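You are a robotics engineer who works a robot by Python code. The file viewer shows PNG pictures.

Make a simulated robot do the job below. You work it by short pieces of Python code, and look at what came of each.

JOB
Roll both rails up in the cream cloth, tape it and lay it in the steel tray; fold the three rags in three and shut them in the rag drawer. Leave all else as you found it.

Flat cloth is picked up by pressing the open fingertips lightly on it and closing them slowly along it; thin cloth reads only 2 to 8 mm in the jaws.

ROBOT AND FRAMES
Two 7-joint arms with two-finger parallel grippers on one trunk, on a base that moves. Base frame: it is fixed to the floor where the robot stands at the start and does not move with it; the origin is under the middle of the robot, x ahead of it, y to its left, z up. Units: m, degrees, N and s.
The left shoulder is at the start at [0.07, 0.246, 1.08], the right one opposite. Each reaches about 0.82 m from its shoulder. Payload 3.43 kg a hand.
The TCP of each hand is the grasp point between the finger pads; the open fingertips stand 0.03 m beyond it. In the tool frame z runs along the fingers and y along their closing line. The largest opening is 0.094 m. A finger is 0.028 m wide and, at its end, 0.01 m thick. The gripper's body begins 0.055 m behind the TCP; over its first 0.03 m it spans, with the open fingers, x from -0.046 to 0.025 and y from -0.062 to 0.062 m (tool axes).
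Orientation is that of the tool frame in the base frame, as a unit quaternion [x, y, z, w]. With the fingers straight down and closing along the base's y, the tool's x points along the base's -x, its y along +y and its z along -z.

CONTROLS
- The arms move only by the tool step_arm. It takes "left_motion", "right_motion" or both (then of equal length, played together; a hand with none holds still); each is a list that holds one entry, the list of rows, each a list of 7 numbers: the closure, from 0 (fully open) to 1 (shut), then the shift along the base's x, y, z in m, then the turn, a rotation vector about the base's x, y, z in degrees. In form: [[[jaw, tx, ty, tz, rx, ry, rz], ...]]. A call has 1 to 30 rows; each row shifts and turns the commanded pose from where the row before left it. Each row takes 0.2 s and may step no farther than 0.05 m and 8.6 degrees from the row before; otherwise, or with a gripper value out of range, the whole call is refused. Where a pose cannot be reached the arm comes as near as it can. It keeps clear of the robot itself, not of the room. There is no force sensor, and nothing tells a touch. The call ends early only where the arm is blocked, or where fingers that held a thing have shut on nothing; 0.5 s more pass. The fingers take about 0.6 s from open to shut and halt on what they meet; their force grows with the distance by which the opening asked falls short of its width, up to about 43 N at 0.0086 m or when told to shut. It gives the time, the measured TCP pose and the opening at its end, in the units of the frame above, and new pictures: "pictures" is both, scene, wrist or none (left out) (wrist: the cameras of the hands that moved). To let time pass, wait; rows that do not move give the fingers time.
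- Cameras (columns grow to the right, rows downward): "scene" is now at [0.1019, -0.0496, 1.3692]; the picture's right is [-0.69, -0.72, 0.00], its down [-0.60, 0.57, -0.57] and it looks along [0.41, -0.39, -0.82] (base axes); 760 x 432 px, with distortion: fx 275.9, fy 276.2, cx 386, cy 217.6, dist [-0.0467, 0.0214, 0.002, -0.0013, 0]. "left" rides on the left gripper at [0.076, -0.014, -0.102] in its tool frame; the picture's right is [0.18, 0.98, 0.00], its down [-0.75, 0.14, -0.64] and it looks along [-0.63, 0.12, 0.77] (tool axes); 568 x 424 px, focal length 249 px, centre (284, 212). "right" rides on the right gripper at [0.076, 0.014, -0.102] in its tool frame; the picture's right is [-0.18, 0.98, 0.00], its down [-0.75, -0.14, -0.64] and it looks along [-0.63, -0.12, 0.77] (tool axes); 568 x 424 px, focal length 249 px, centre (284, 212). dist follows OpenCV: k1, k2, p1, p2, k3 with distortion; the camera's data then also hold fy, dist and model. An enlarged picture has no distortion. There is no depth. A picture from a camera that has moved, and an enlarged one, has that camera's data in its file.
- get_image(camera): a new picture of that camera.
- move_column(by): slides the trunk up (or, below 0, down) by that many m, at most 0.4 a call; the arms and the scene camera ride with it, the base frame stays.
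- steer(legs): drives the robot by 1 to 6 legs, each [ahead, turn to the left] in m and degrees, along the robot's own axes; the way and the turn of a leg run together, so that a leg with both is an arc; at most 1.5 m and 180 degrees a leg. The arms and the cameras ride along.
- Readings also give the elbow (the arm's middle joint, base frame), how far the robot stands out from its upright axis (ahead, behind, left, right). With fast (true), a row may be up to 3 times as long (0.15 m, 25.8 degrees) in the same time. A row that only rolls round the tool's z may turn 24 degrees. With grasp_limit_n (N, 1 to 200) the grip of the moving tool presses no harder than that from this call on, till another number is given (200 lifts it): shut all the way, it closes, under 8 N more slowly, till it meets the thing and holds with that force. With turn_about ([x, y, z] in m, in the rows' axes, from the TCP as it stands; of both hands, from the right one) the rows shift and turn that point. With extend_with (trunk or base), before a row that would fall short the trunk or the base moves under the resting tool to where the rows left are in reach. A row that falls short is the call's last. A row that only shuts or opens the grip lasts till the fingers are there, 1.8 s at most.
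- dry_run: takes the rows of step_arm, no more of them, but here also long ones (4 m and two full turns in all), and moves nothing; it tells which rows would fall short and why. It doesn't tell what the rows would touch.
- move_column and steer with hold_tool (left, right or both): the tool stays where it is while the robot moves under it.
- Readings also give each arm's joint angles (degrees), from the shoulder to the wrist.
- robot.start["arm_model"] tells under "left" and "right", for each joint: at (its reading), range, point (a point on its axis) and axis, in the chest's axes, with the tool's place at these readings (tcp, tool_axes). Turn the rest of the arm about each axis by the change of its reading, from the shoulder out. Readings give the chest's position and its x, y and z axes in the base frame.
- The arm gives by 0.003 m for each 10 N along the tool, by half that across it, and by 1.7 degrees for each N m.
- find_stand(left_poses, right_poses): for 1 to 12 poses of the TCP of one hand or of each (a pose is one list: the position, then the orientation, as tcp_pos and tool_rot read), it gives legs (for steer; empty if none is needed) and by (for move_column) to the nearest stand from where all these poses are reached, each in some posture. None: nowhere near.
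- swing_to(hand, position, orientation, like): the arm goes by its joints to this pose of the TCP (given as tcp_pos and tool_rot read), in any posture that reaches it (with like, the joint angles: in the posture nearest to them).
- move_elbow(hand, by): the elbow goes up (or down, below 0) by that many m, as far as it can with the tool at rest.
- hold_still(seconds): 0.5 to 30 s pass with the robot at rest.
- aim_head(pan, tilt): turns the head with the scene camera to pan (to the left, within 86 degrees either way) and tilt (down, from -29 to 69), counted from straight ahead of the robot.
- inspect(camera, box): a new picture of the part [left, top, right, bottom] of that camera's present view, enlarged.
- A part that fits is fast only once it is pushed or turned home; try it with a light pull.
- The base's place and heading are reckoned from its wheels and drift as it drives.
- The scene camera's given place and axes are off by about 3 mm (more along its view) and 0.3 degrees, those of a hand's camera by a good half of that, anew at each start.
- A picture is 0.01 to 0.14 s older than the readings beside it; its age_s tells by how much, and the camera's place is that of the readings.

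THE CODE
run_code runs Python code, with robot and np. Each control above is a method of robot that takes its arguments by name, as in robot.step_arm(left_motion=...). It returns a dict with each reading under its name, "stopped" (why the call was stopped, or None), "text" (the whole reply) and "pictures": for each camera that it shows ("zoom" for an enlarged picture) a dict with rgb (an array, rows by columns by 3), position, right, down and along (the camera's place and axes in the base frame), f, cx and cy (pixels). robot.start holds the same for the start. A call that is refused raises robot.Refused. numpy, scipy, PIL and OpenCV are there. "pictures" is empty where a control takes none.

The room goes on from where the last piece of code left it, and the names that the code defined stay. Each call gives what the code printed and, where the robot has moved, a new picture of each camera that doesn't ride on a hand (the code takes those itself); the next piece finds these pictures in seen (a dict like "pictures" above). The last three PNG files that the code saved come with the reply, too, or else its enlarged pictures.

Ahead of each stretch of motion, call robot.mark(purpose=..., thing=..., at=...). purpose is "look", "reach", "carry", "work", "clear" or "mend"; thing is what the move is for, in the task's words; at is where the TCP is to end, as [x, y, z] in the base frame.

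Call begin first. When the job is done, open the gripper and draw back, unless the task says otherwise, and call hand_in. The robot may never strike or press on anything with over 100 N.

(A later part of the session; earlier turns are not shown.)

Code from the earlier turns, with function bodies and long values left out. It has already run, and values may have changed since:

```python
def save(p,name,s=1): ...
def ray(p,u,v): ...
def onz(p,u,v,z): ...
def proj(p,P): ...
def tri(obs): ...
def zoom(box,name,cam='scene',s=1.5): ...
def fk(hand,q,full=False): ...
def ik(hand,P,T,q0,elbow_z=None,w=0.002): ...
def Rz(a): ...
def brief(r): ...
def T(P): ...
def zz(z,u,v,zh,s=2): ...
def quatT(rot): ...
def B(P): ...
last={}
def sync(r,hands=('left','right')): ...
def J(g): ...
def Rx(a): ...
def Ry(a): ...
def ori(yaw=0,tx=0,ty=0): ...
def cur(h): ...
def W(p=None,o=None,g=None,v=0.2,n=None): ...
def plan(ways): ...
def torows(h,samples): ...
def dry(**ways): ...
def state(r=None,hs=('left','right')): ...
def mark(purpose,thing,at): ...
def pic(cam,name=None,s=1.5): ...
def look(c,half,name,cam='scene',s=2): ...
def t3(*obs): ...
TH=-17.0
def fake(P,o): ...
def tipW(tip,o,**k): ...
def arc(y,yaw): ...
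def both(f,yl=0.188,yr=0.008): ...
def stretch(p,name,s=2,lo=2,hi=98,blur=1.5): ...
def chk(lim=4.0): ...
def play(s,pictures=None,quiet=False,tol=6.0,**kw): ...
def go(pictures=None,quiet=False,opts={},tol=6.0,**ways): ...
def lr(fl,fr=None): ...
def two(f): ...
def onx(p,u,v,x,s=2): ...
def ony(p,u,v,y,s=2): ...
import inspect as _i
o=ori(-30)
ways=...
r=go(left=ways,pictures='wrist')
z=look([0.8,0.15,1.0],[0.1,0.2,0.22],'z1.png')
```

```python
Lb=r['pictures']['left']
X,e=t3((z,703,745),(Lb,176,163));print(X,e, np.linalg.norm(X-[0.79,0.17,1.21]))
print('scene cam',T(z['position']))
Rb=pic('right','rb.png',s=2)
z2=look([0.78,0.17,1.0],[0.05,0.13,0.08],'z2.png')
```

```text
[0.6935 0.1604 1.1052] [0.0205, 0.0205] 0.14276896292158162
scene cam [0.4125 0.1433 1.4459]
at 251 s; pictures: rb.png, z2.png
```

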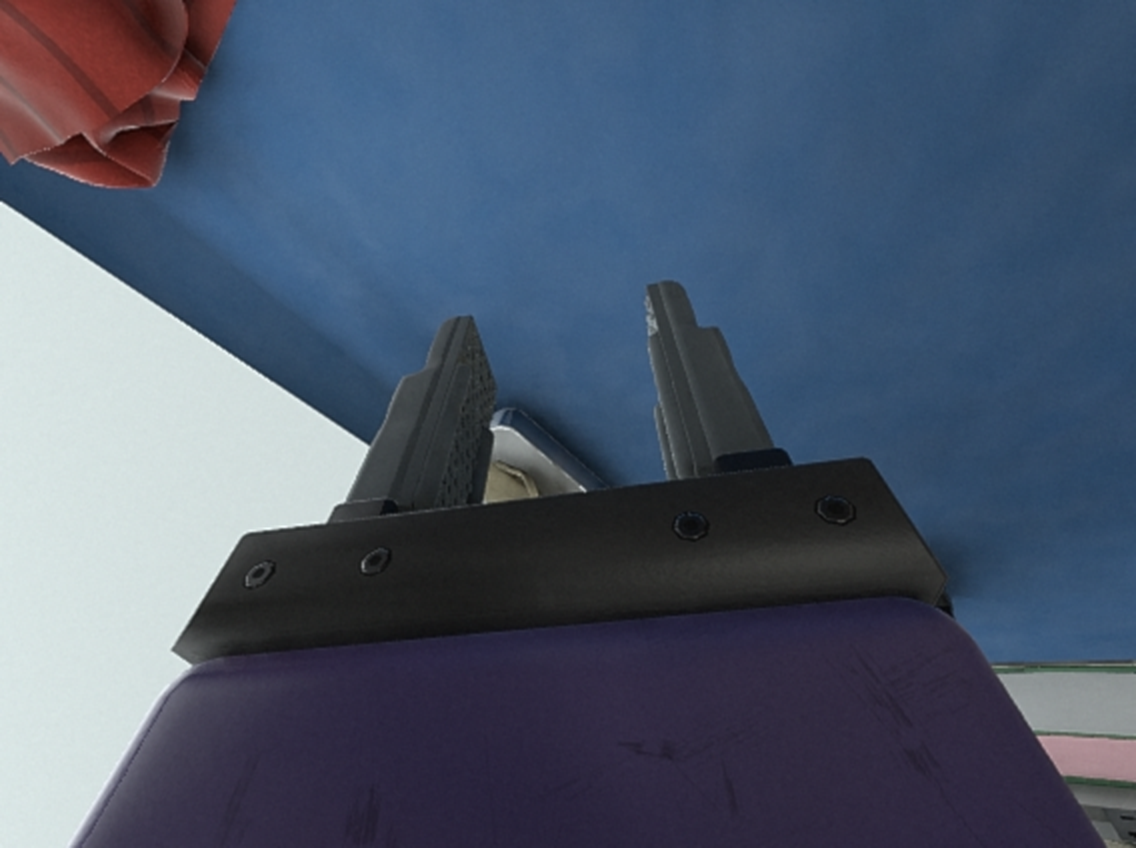

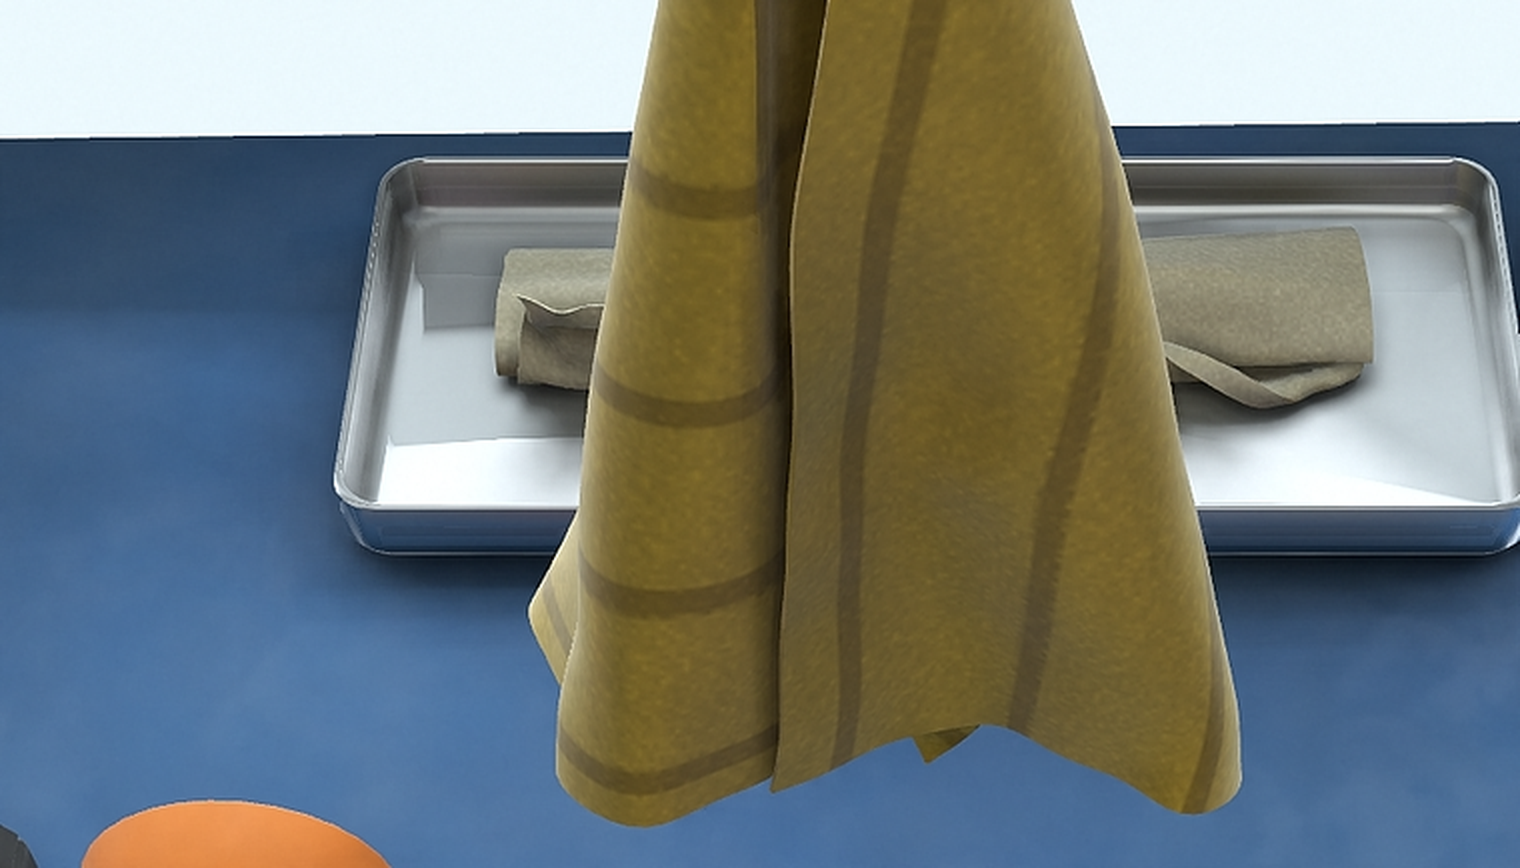

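```python
Lb=pic('left','lb.png',s=2)
z=look([0.78,0.17,1.04],[0.05,0.13,0.16],'z1.png')
```

```text
at 254 s; pictures: lb.png, z1.png
```

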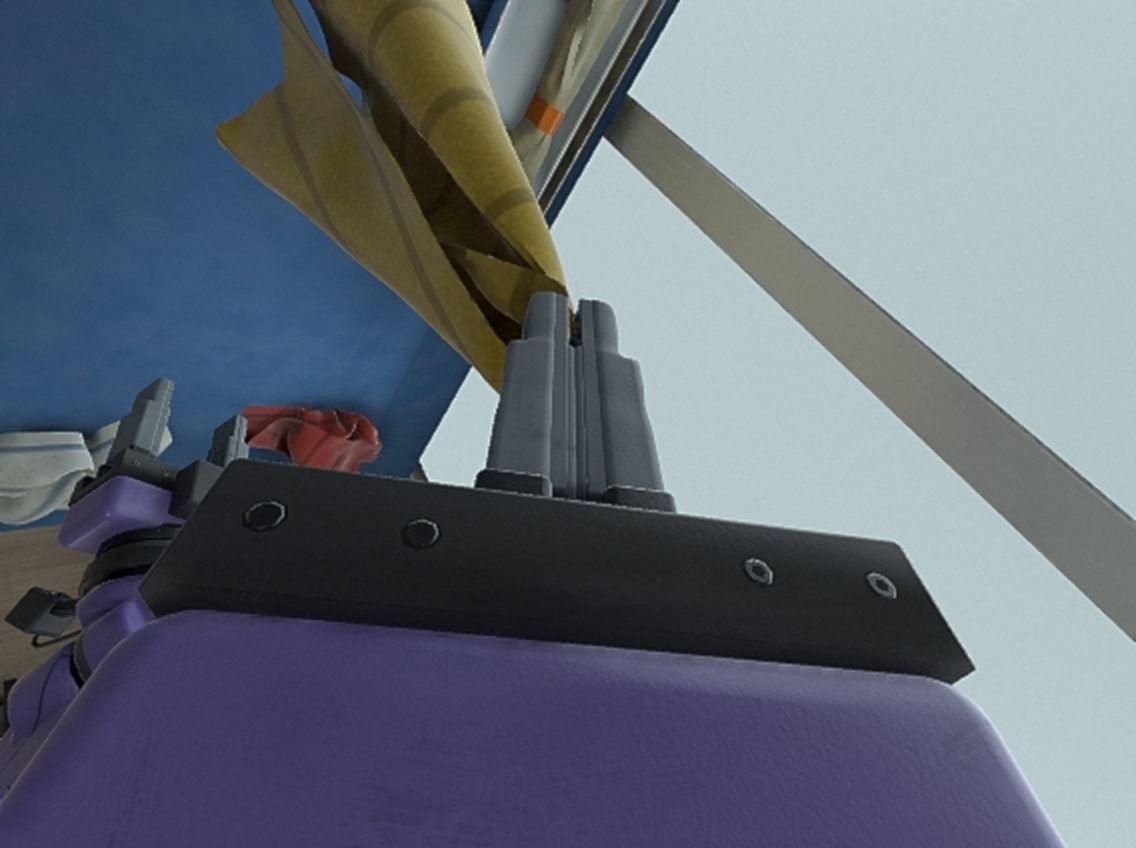

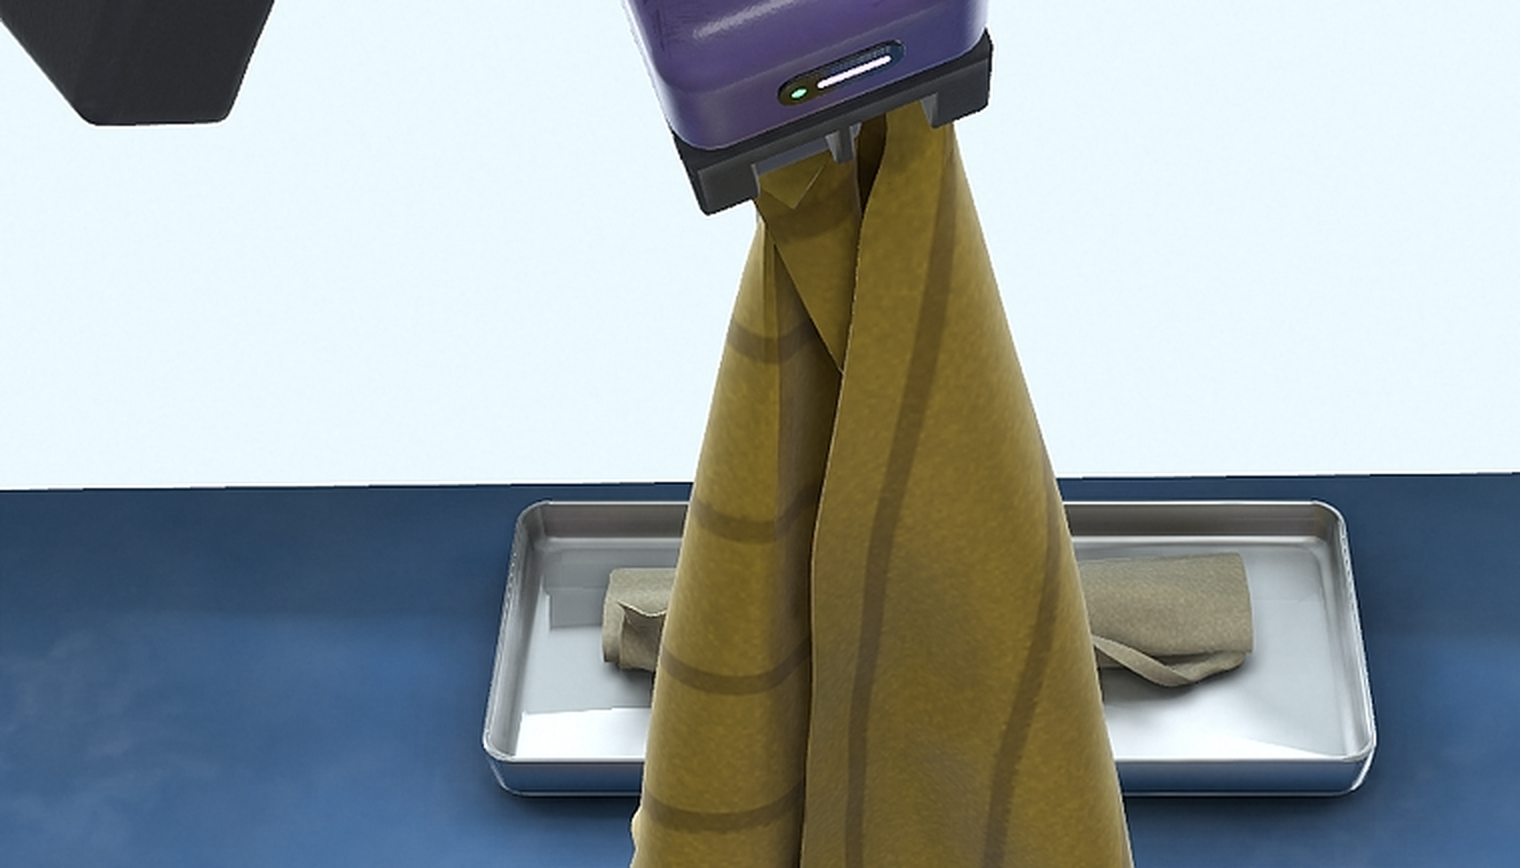

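```python
print(t3((z2,1240,790),(Lb,217,132)))
for zh in (0.92,0.94,0.96,0.98,1.0):
    p=zz(z2,772,792,zh); print(p,np.linalg.norm(p-[0.79,0.17,1.21]), np.array(proj(Lb,B(p)))*2)
for zh in (0.8,0.83,0.86):
    p=zz(z2,927,763,zh); print('far',p,np.linalg.norm(p-[0.79,0.17,1.21]))
z2=look([0.78,0.17,0.97],[0.05,0.13,0.10],'z2.png')
```

```text
(array([0.7515, 0.0823, 0.953 ]), [0.009, 0.009])
[0.7821 0.1784 0.92  ] 0.2902265625675874 [[304.1303 -30.8701]]
[0.7681 0.177  0.94  ] 0.27097877881838833 [[283.8794 -30.7486]]
[0.754  0.1757 0.96  ] 0.2526384251357159 [[260.5267 -30.6084]]
[0.74   0.1744 0.98  ] 0.23541767876531045 [[233.3004 -30.445 ]]
[0.7259 0.1731 1.    ] 0.21958011620017306 [[201.1496 -30.2521]]
far [0.8761 0.1421 0.8   ] 0.41985846572386154
far [0.8545 0.1422 0.83  ] 0.3864397745245172
far [0.833  0.1423 0.86  ] 0.3537191362436994
at 254 s; pictures: z2.png
```

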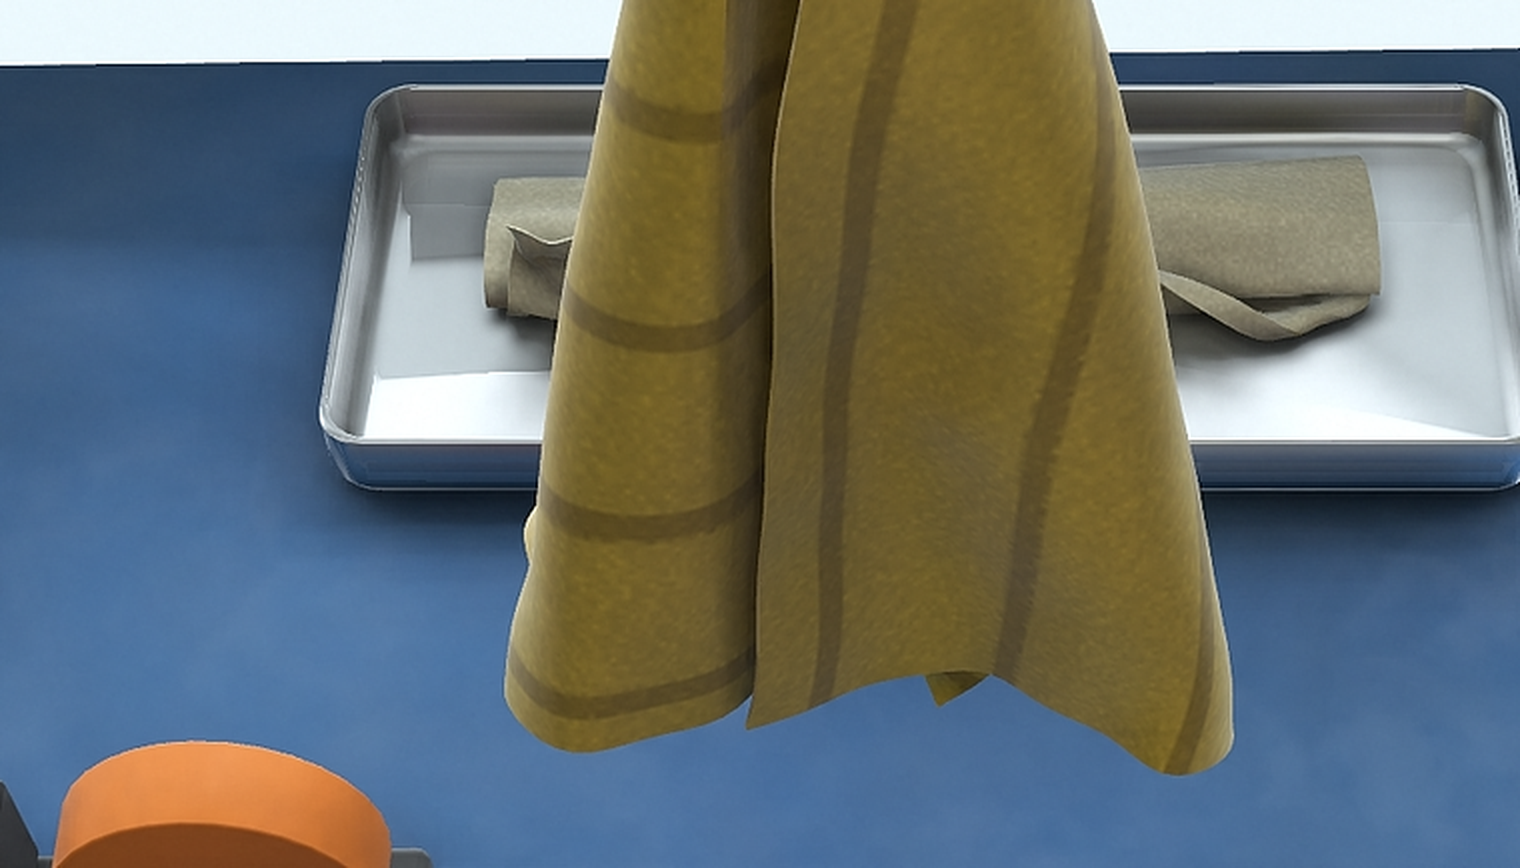

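```python
print(t3((z2,960,672),(Lb,283,80)))
ways=[tipW([0.83,0.13,1.23],ori(20,ty=-30),n=12)]
print(dry(left=ways))
mark('carry','yellow rag, corner turned to the other hand',[0.815,0.13,1.256])
r=go(left=ways,pictures=None)
import time; time.sleep(2.5)
Lb=pic('left','lb.png',s=2)
z=look([0.83,0.13,1.02],[0.08,0.16,0.22],'z1.png')
```

```text
(array([0.7705, 0.1339, 0.9596]), [0.0014, 0.0014])
dry 12 rows: every row is in reach
None
t=256.9 left at [0.8142 0.1309 1.2568] err [-0.7859  0.8716  0.8192] mm 0.4deg gap 0.0021 q [161.0, 0.1, 45.5, 82.5, -16.0, -75.4, 93.7] el [0.4802 0.3685 1.427 ] chest z 1.1596
at 260 s; pictures: scene, lb.png, z1.png
```

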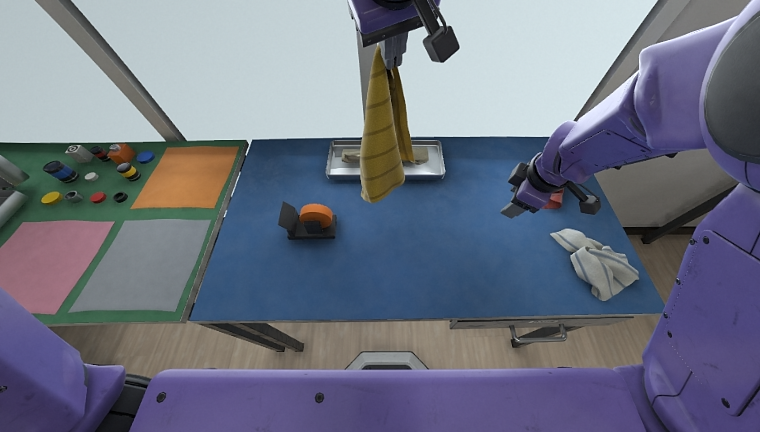

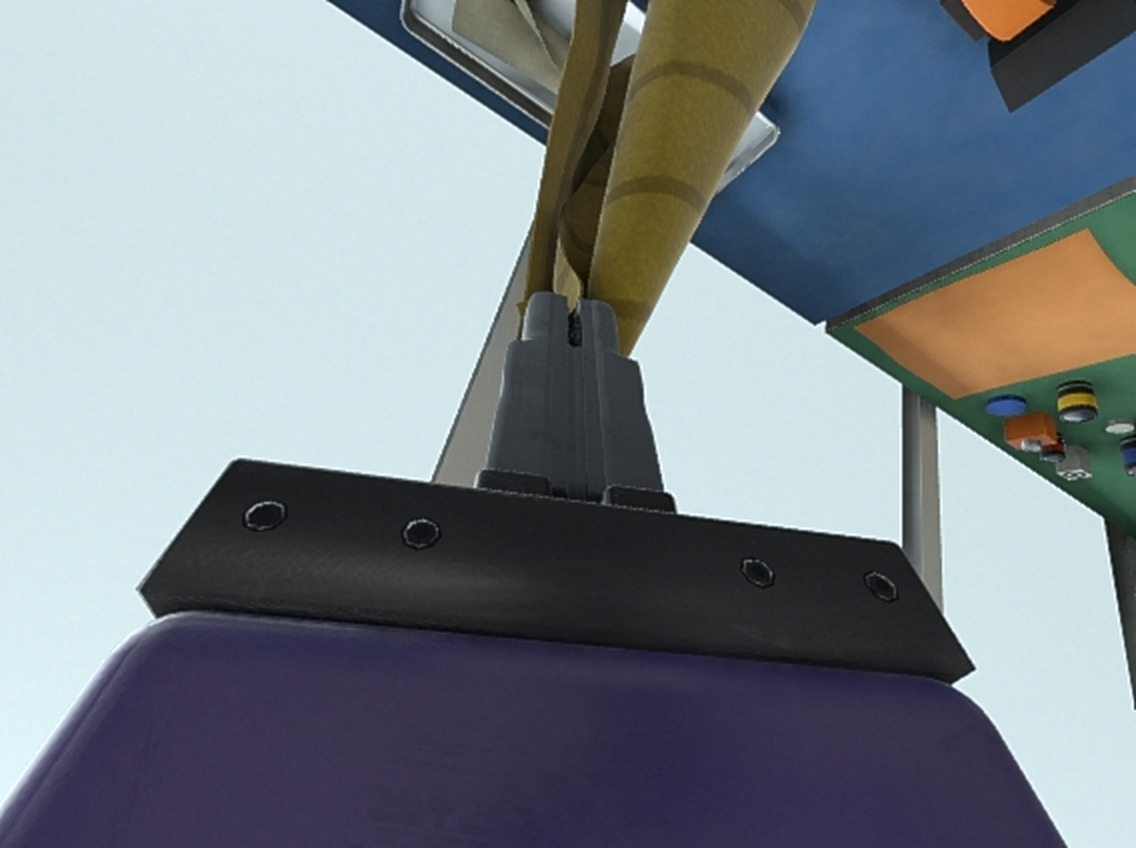

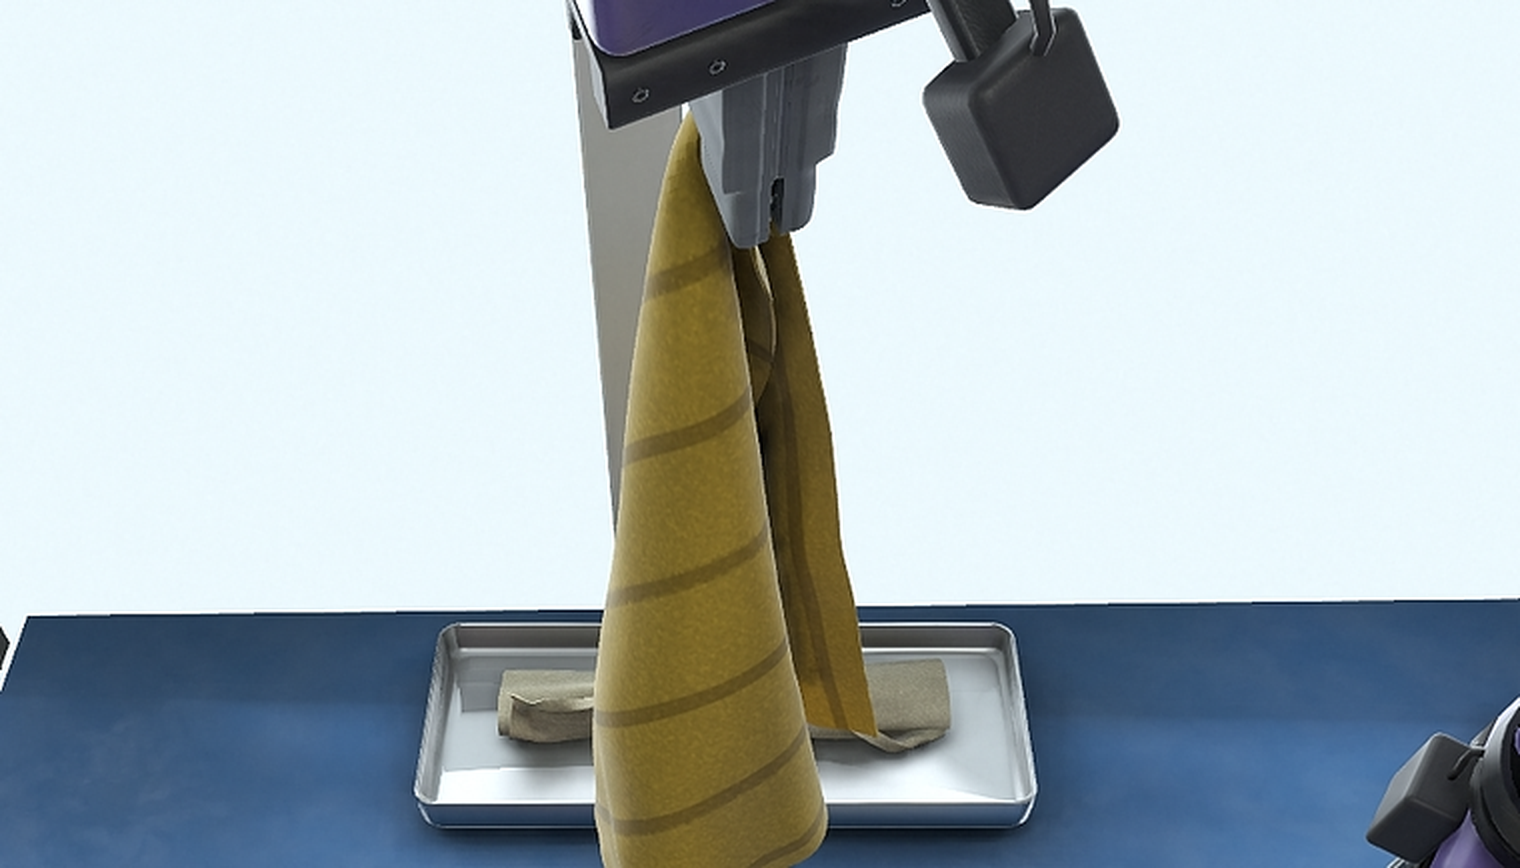

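```python
for zh in (0.95,0.96,0.97,0.98,1.0):
    p=zz(z,877,737,zh); print(p,np.linalg.norm(p-[0.83,0.13,1.23]), np.array(proj(Lb,B(p)))*2)
from scipy.spatial.transform import Rotation as Rot
def RZ(a): return Rot.from_euler('z',a,degrees=True)
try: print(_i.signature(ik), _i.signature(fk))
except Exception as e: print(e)
print(last.keys() if hasattr(last,'keys') else last)
print([k for k in r.keys()])
```

```text
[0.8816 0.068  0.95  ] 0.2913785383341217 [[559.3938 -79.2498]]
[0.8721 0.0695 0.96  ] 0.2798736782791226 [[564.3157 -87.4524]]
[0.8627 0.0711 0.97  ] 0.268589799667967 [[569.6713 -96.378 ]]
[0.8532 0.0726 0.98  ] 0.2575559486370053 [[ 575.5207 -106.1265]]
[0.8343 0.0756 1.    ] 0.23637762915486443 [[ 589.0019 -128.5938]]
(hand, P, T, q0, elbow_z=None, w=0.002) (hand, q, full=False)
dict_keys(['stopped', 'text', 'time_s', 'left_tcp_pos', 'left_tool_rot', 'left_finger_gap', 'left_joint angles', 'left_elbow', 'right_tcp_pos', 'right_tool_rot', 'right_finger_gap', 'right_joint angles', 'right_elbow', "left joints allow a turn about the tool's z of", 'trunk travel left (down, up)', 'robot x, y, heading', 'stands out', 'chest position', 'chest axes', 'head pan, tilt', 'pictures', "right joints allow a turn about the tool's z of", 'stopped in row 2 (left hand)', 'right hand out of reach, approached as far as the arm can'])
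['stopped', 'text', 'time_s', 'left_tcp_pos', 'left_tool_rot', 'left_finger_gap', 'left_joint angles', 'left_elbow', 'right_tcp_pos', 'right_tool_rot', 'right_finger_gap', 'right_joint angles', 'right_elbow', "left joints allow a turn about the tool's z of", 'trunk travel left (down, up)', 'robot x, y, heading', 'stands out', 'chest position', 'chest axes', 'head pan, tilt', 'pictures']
at 260 s; pictures: none, as the robot has not moved
```

```python
cp=np.array(last['chest position']); ca=np.array(last['chest axes']); print(cp,ca)
def toch(p,rot):
    cp=np.array(last['chest position']); ca=np.array(last['chest axes']).reshape(3,3)
    return ca@(B(p)-cp), ca@((Rz(TH)*rot).as_matrix())
p,ro=cur('right'); P,M=toch(p,ro); print(P, fk('right',last['right_joint angles']))
print([ (j['range']) for j in robot.start['arm_model']['right']['joints']] if 'joints' in robot.start['arm_model']['right'] else robot.start['arm_model']['right'])
og=RZ(45)*ori(0,ty=-80)
tip=np.array([0.792,0.008,0.995])
P,M=toch(tip-og.apply([0,0,.03]),og)
for q0 in ([70,30,30,110,0,-20,60],[110,40,58,115,-60,-80,77],[60,60,60,100,60,20,-60]):
    print(ik('right',P,M,q0))
```

```text
[0.3231 0.0527 1.1596] [[ 0.9528 -0.3037 -0.0001]
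 [ 0.3037  0.9528  0.0002]
 [ 0.     -0.0002  1.    ]]
[ 0.4618 -0.2791 -0.1793] (array([ 0.4611, -0.2792, -0.1796]), array([[-0.4748, -0.8415,  0.2579],
       [-0.8706,  0.492 ,  0.0025],
       [-0.129 , -0.2233, -0.9662]]))
{'at': [132.84, -17.94, -43.69, 141.61, -111.23, 48.55, 64.71], 'range': [[-66.0, 170.0], [-23.0, 147.0], [-147.0, 147.0], [2.0, 144.0], [-164.0, 164.0], [-164.0, 164.0], [-172.0, 172.0]], 'point': [[0.0699, -0.177, 0.0001], [0.0699, -0.2462, 0.0001], [0.1304, -0.2194, 0.0563], [0.291, -0.1765, 0.176], [0.3035, -0.2556, 0.0991], [0.2706, -0.4033, -0.0707], [0.2707, -0.4034, -0.1257]], 'axis': [[0.0, -1.0, 0.0001], [0.68, -0.0001, -0.7332], [0.6975, 0.3081, 0.6469], [0.3064, 0.6879, -0.658], [-0.1445, -0.6496, -0.7464], [0.7833, -0.3705, -0.4992], [0.001, -0.0005, -1.0]], 'slides': [False, False, False, False, False, False, False], 'tcp': [0.2708, -0.4034, -0.2607], 'tool_axes': [[-1.0, 0.0005, -0.001], [0.0005, 1.0, -0.0005], [0.001, -0.0005, -1.0]]}
(array([104.7801,  78.6459,  49.2936, 132.441 , -67.6312,  17.0274,
       -44.4159]), np.float64(1.4182549910584325e-07), np.float64(9.694659549050449e-05), array([ 0.1513, -0.5256,  0.0016]))
(array([111.5765,  77.257 ,  42.0725, 132.4389, -69.7877,  18.8641,
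       -42.0142]), np.float64(3.1075887486494304e-07), np.float64(0.00021698965666942904), array([ 0.1554, -0.5242,  0.0103]))
(array([ 35.4868,  79.8904, 121.2008, 132.4547, -30.3404,   7.3894,
       -84.0269]), np.float64(5.05682743622057e-07), np.float64(0.00028445565734571993), array([ 0.1265, -0.5267, -0.0527]))
at 260 s; pictures: none, as the robot has not moved
```

```python
from scipy.spatial.transform import Slerp
def ikpath(hand,q0,poses,n=5,show=True):
    q=np.array(q0,float); out=[]
    for (t0,o0),(t1,o1) in zip(poses[:-1],poses[1:]):
        sl=Slerp([0,1],Rot.concatenate([o0,o1]))
        for s in np.linspace(0,1,n+1)[1:]:
            t=np.array(t0)*(1-s)+np.array(t1)*s; oo=sl(s)
            P,M=toch(t-oo.apply([0,0,.03]),oo)
            q,e1,e2,el=ik(hand,P,M,q)
            if show: print(np.round(t,3),np.round(q),round(float(e1)*1000,1),np.round(el,2))
    return q
og=RZ(50)*ori(0,ty=-85)
q=ikpath('right',[105,78,49,132,-67,17,-44],[([0.792,0.0,0.995],og),([0.795,0.0,0.995],og),([0.868,0.087,0.993],og),([0.82,-0.08,1.12],ori(90,ty=-25)),([0.72,-0.10,0.85],ori(90,ty=-20))],n=4)
```

```text
[0.793 0.    0.995] [ 112.   77.   39.  127. -108.   25.   -9.] 0.0 [ 0.16 -0.52  0.01]
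[0.794 0.    0.995] [ 112.   77.   39.  127. -108.   25.   -9.] 0.0 [ 0.16 -0.52  0.01]
[0.794 0.    0.995] [ 112.   77.   39.  127. -108.   25.   -9.] 0.0 [ 0.16 -0.52  0.01]
[0.795 0.    0.995] [ 112.   76.   39.  127. -108.   25.   -9.] 0.0 [ 0.16 -0.52  0.01]
[0.813 0.022 0.994] [109.  69.  43. 124. -98.  27. -17.] 0.0 [ 0.19 -0.51  0.02]
[0.832 0.044 0.994] [106.  62.  45. 121. -90.  30. -22.] 0.0 [ 0.22 -0.49  0.02]
[0.85  0.065 0.994] [105.  56.  47. 117. -85.  31. -25.] 0.0 [ 0.25 -0.47  0.03]
[0.868 0.087 0.993] [103.  50.  49. 113. -80.  32. -27.] 0.0 [ 0.27 -0.45  0.03]
[0.856 0.045 1.025] [129.  54.  37. 119. -71.   5. -22.] 0.0 [ 0.23 -0.47  0.1 ]
[0.844 0.003 1.056] [144.  54.  35. 119. -60. -26. -21.] 0.0 [ 0.2  -0.47  0.13]
[ 0.832 -0.038  1.088] [154.  48.  35. 116. -50. -50. -22.] 0.0 [ 0.18 -0.45  0.17]
[ 0.82 -0.08  1.12] [160.  40.  34. 112. -44. -70. -24.] 0.0 [ 0.17 -0.42  0.21]
[ 0.795 -0.085  1.052] [159.  43.  29. 121. -55. -62. -19.] 0.0 [ 0.17 -0.43  0.2 ]
[ 0.77  -0.09   0.985] [156.  44.  23. 129. -69. -54. -12.] 0.0 [ 0.18 -0.44  0.19]
[ 0.745 -0.095  0.918] [148.  45.  20. 133. -86. -50.  -2.] 0.0 [ 0.21 -0.44  0.16]
[ 0.72 -0.1   0.85] [ 136.   48.   19.  134. -104.  -49.    9.] 0.0 [ 0.23 -0.45  0.13]
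at 260 s; pictures: none, as the robot has not moved
```

```python
def fromch(P,M):
    cp=np.array(last['chest position']); ca=np.array(last['chest axes']).reshape(3,3)
    return T(cp+ca.T@P), Rz(-TH)*Rot.from_matrix(ca.T@M)
tip=np.array([0.785,-0.012,0.995])
P,M=toch(tip-og.apply([0,0,.03]),og)
q1=ik('right',P,M,[100,77,50,127,-100,25,-15])[0]; print(q1)
q0=np.array(last['right_joint angles'])
for s in np.linspace(0,1,7):
    p,ro=fromch(*fk('right',q0*(1-s)+q1*s)); print(np.round(p,3), 'tip',np.round(p+ro.apply([0,0,.03]),3),'cam',np.round(p+ro.apply([0.076,0.014,-0.102]),3))
```

```text
[ 105.3979   82.2189   45.9863  128.2777 -118.2681   21.5589   -0.1687]
[ 0.751 -0.14   0.98 ] tip [ 0.759 -0.14   0.951] cam [ 0.677 -0.198  1.065]
[ 0.718 -0.061  0.917] tip [ 0.722 -0.051  0.889] cam [ 0.665 -0.154  0.987]
[0.692 0.012 0.901] tip [0.694 0.03  0.877] cam [ 0.65  -0.102  0.939]
[0.688 0.06  0.918] tip [0.69  0.084 0.901] cam [ 0.644 -0.06   0.92 ]
[0.706 0.071 0.95 ] tip [0.713 0.098 0.939] cam [ 0.652 -0.041  0.92 ]
[0.738 0.039 0.98 ] tip [0.75  0.065 0.974] cam [ 0.67  -0.056  0.927]
[ 0.766 -0.035  0.998] tip [ 0.785 -0.012  0.995] cam [ 0.686 -0.109  0.931]
at 260 s; pictures: none, as the robot has not moved
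```

```python
tcp=tip-og.apply([0,0,.03])
mark('reach','yellow rag, second corner',tcp)
r=robot.swing_to(hand='right',position=list(B(tcp)),orientation=quatT(og),like=list(map(float,q1)))
print(r['stopped']); sync(r,('right',)); state(r)
Rb=pic('right','rb.png',s=2)
z=look([0.83,0.08,1.0],[0.05,0.12,0.08],'z1.png')
```

```text
None
t=263.1 left at [0.8144 0.1305 1.257 ] err [-0.5733  0.5184  1.0192] mm 0.3deg gap 0.0021 q [161.0, -0.2, 45.4, 82.3, -15.8, -75.6, 94.1] el [0.4796 0.3673 1.427 ] chest z 1.1599
t=263.1 right at [ 0.7655 -0.0352  0.9979] err [0. 0. 0.] mm 0.0deg gap 0.05 q [109.4, 81.7, 41.7, 128.2, -118.0, 22.5, -0.7] el [ 0.4224 -0.3864  1.1589] chest z 1.1599
at 263 s; pictures: scene, rb.png, z1.png
```

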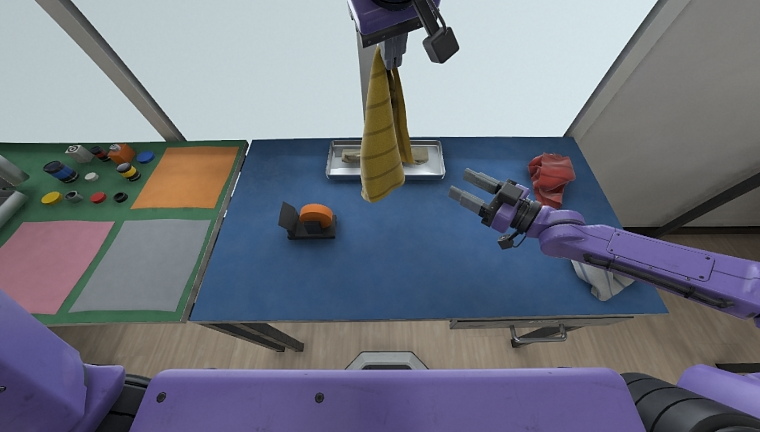

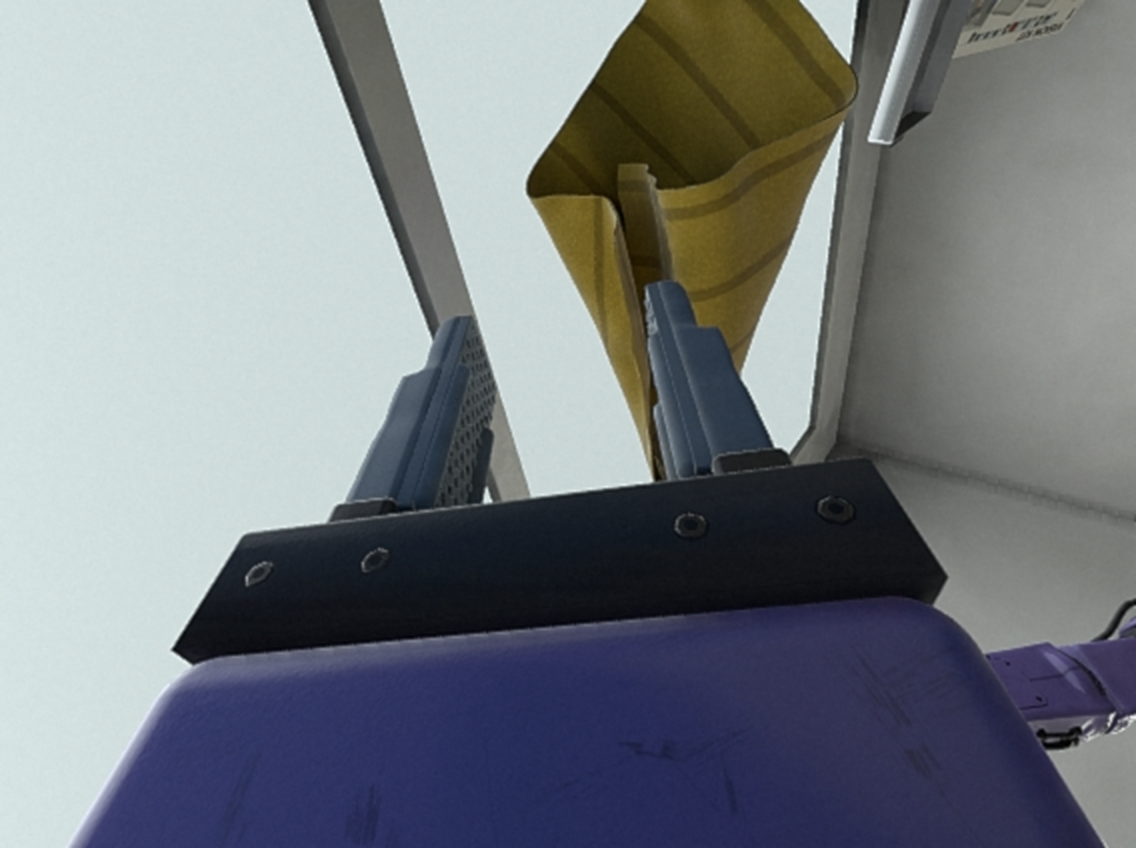

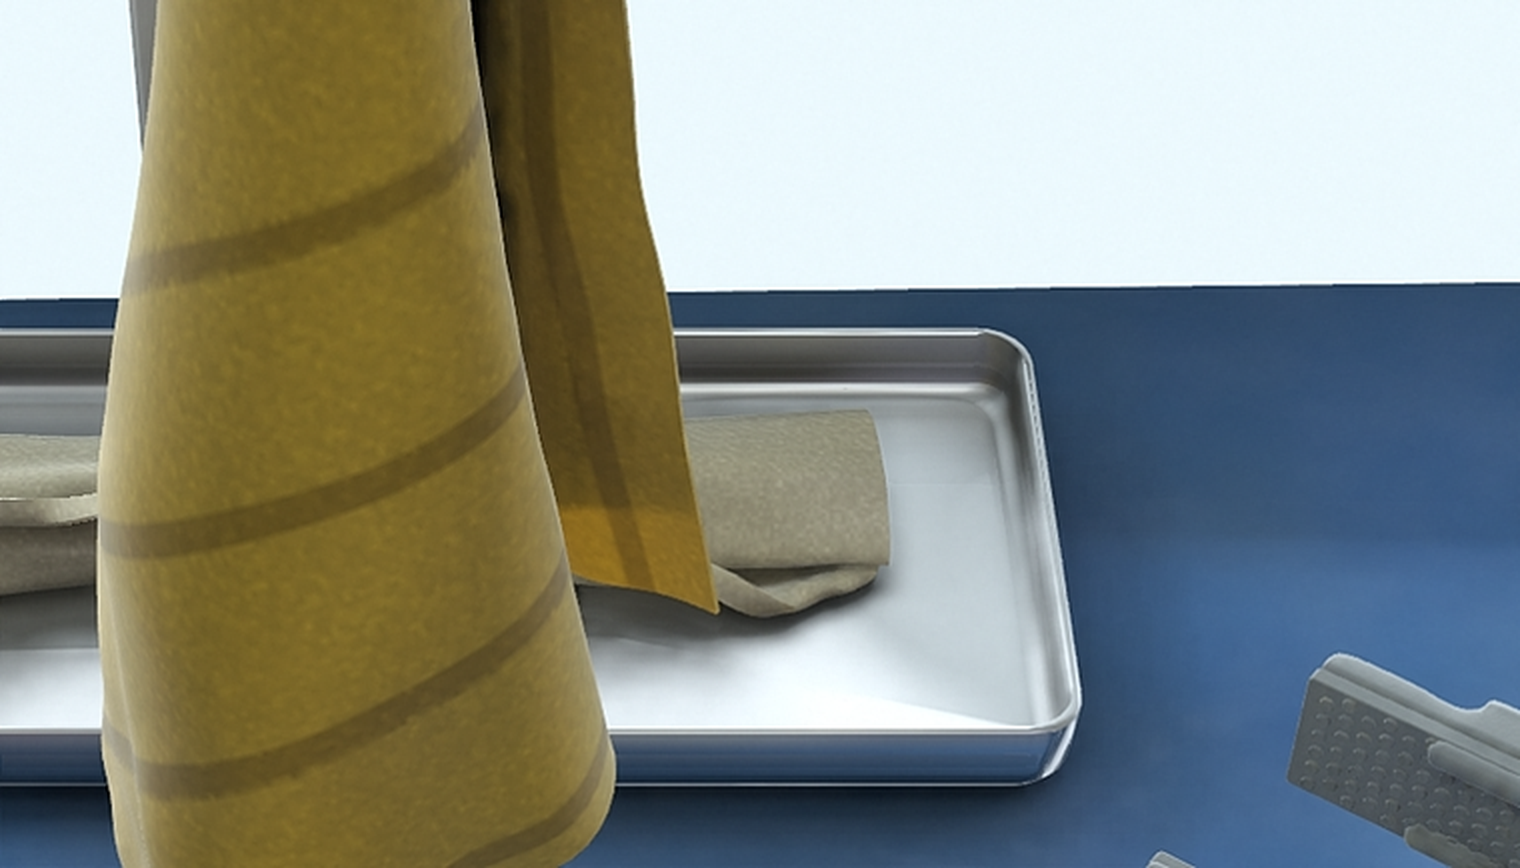

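```python
print(t3((z,718,613),(Rb,622,232)))
print(t3((z,575,585),(Rb,608,198)))
zr=robot.inspect(camera='right',box=[255,60,375,150])['pictures']['zoom']; save(zr,'zr.png',2)
```

```text
(array([0.831 , 0.0779, 0.9934]), [0.0019, 0.0019])
(array([0.8524, 0.1018, 0.9824]), [0.0012, 0.0012])
at 263 s; pictures: zr.png
```

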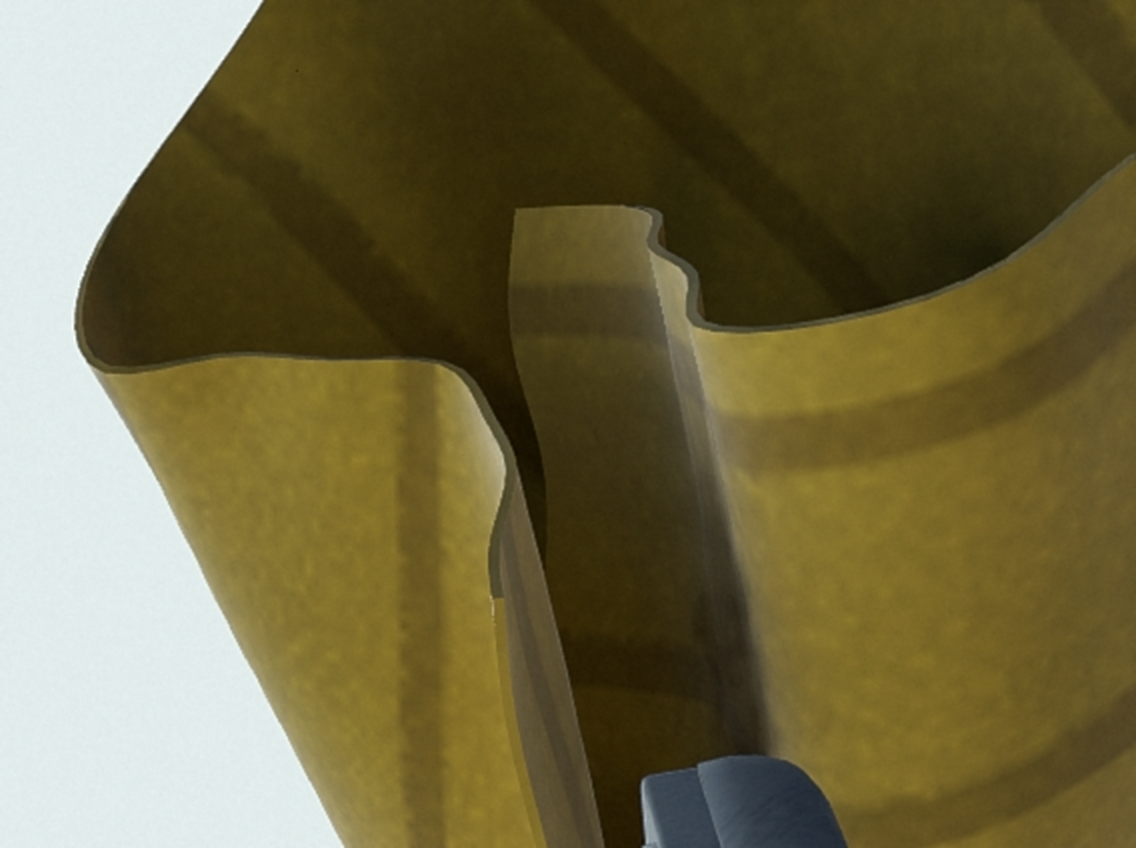

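```python
P2,e=t3((z,718,613),(zr,497,598));print(P2,e)
Q,e=t3((z,653,592),(zr,510,470));print(Q,e)
d=np.array([np.cos(np.radians(55)),np.sin(np.radians(55)),0])
og=RZ(55)*ori(0,ty=-88)
tip=P2+0.021*d+[0,0,0.010]
mark('reach','yellow rag, second corner',tip-og.apply([0,0,.03]))
r=go(right=[tipW(tip-0.04*d,og,g=0.04,v=0.15),tipW(tip,og,v=0.08)],pictures='wrist')
save(r['pictures']['right'],'rb.png',2)
z=look([0.83,0.08,1.0],[0.05,0.12,0.08],'z1.png')
```

```text
[0.8313 0.0761 0.997 ] [0.0015, 0.0015]
[0.8402 0.089  0.9906] [0.0009, 0.0009]
t=264.7 right at [0.8258 0.0696 1.0075] err [-0.2866  0.8319 -0.5707] mm 0.3deg gap 0.0399 q [99.2, 55.0, 54.5, 115.6, -93.2, 29.8, -18.3] el [ 0.5444 -0.3271  1.172 ] chest z 1.1599
at 265 s; pictures: scene, rb.png, z1.png
```

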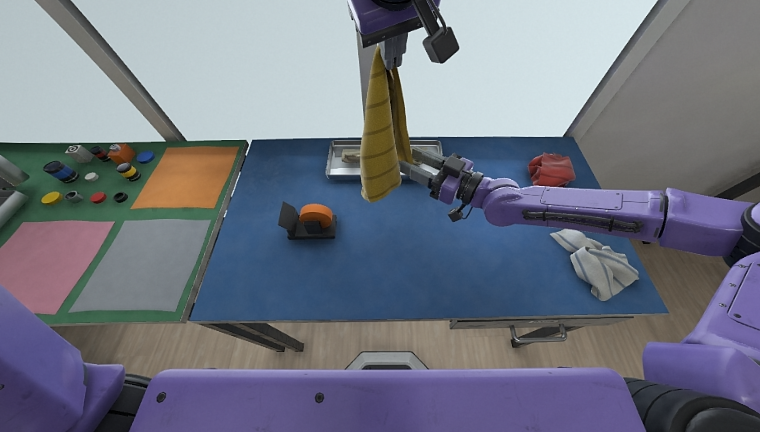

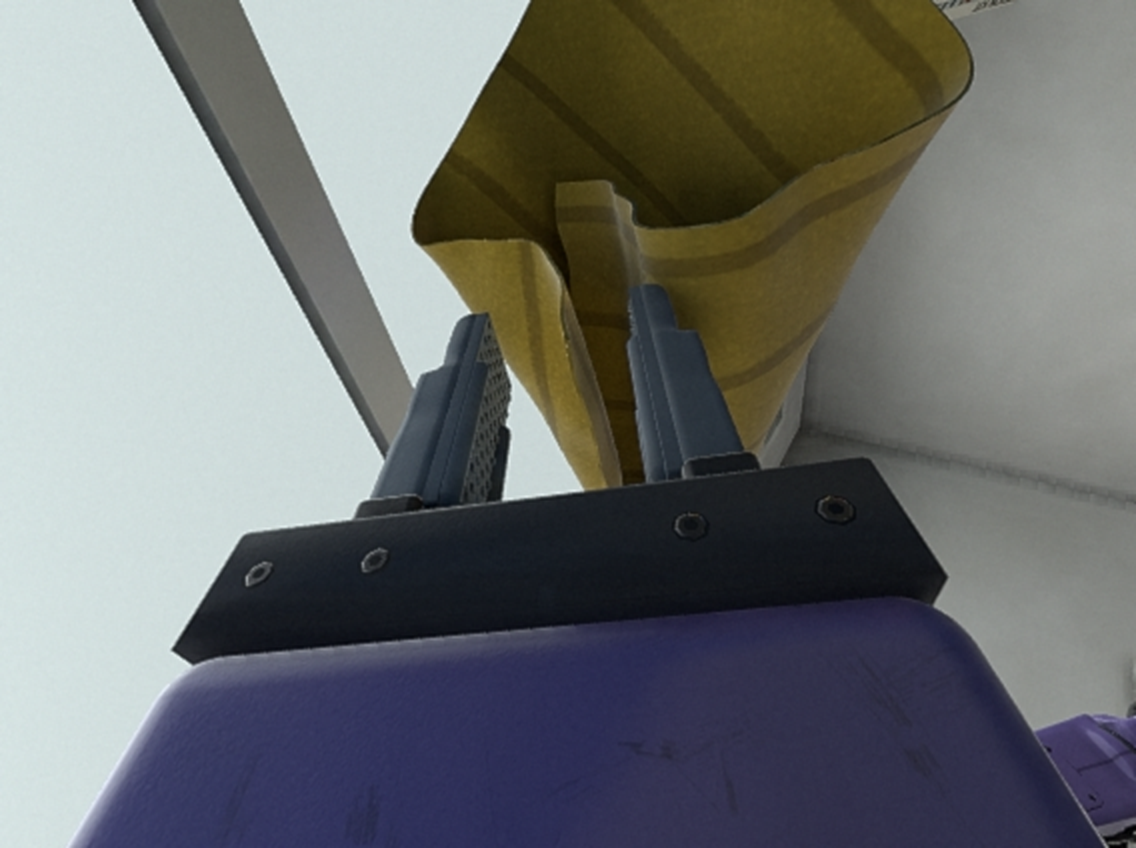

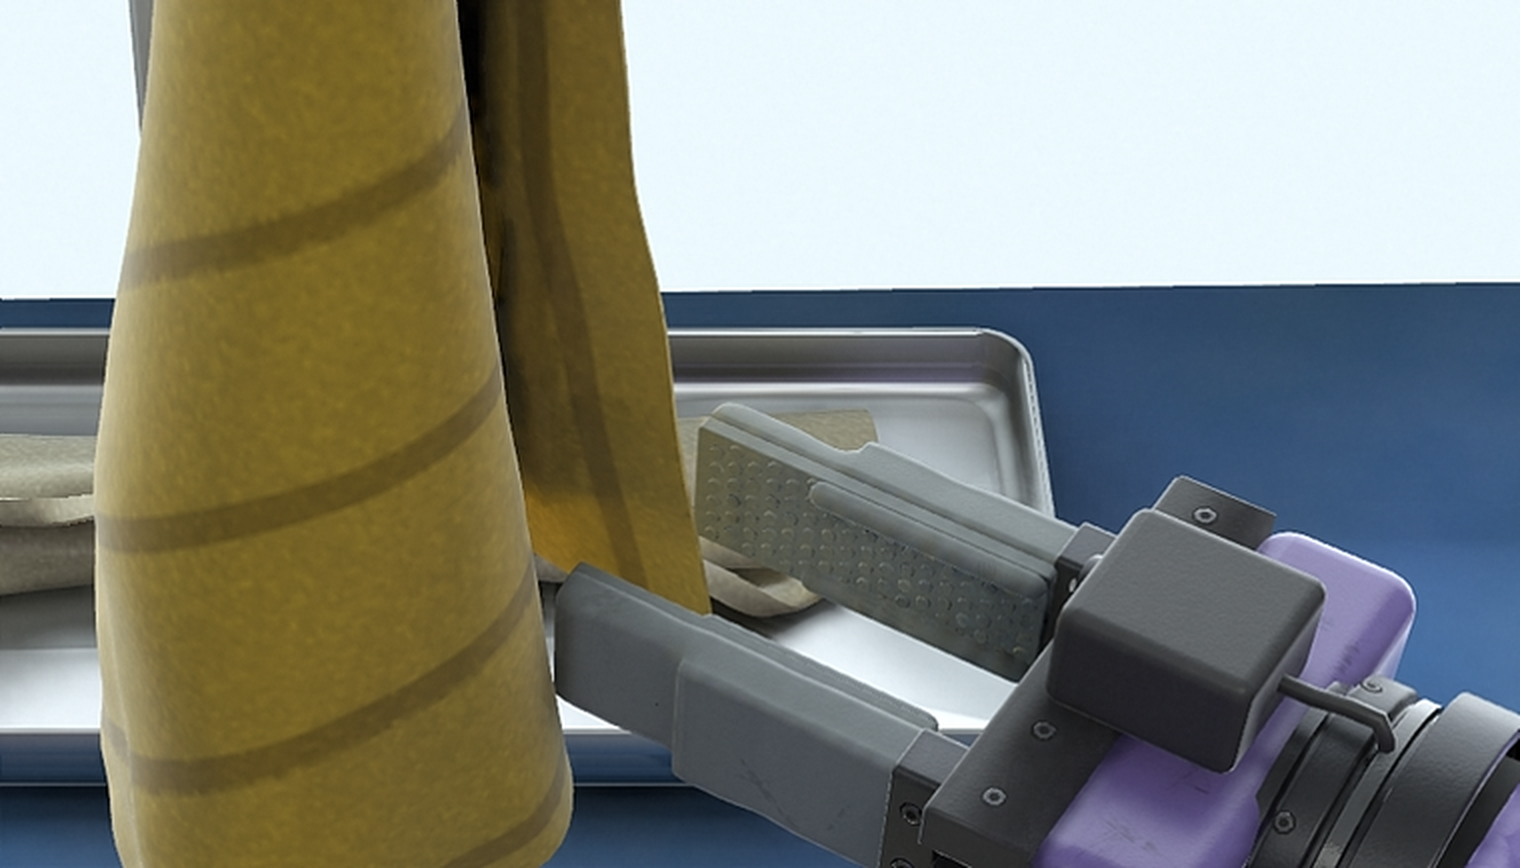

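```python
mark('work','yellow rag, second corner',tip-og.apply([0,0,.03]))
r=go(right=[tipW(tip+0.002*d,og,g=0.0,n=4),tipW(tip+0.002*d+[0,0,0.001],og,g=0.0,n=1)],pictures='wrist',opts=dict(grasp_limit_n=30))
save(r['pictures']['right'],'rb.png',2)
oL=ori(-90,ty=-25); oR=ori(90,ty=-25)
wl=[tipW([0.80,0.17,1.12],oL,n=14)]; wr=[tipW([0.80,-0.045,1.12],oR,n=14)]
print(dry(left=wl,right=wr))
mark('work','yellow rag, spread',[0.787,-0.045,1.147])
r=go(left=wl,right=wr,pictures=None)
time.sleep(1.5)
z=look([0.80,0.06,0.98],[0.08,0.2,0.2],'z1.png')
Lb=pic('left','lb.png',s=2)
```

```text
t=267.5 right at [0.8273 0.0704 1.0087] err [-0.0206  0.0439 -0.3707] mm 0.3deg gap 0.0021 q [99.3, 54.6, 54.6, 115.4, -92.7, 29.8, -18.3] el [ 0.5454 -0.3268  1.173 ] chest z 1.1599
dry 14 rows: every row is in reach
None
t=271.7 left at [0.7861 0.1699 1.1475] err [-1.233  -0.1483  0.3108] mm 0.2deg gap 0.0021 q [141.2, 20.5, 62.6, 103.3, -45.4, -81.8, 7.2] el [0.5532 0.4651 1.37  ] chest z 1.1601
t=271.7 right at [ 0.7876 -0.0441  1.1469] err [ 0.273   0.9454 -0.2892] mm 0.4deg gap 0.0021 q [157.2, 40.3, 41.8, 115.4, -46.4, -73.8, -14.0] el [ 0.4692 -0.2759  1.367 ] chest z 1.1601
at 274 s; pictures: scene, rb.png, z1.png, lb.png
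```

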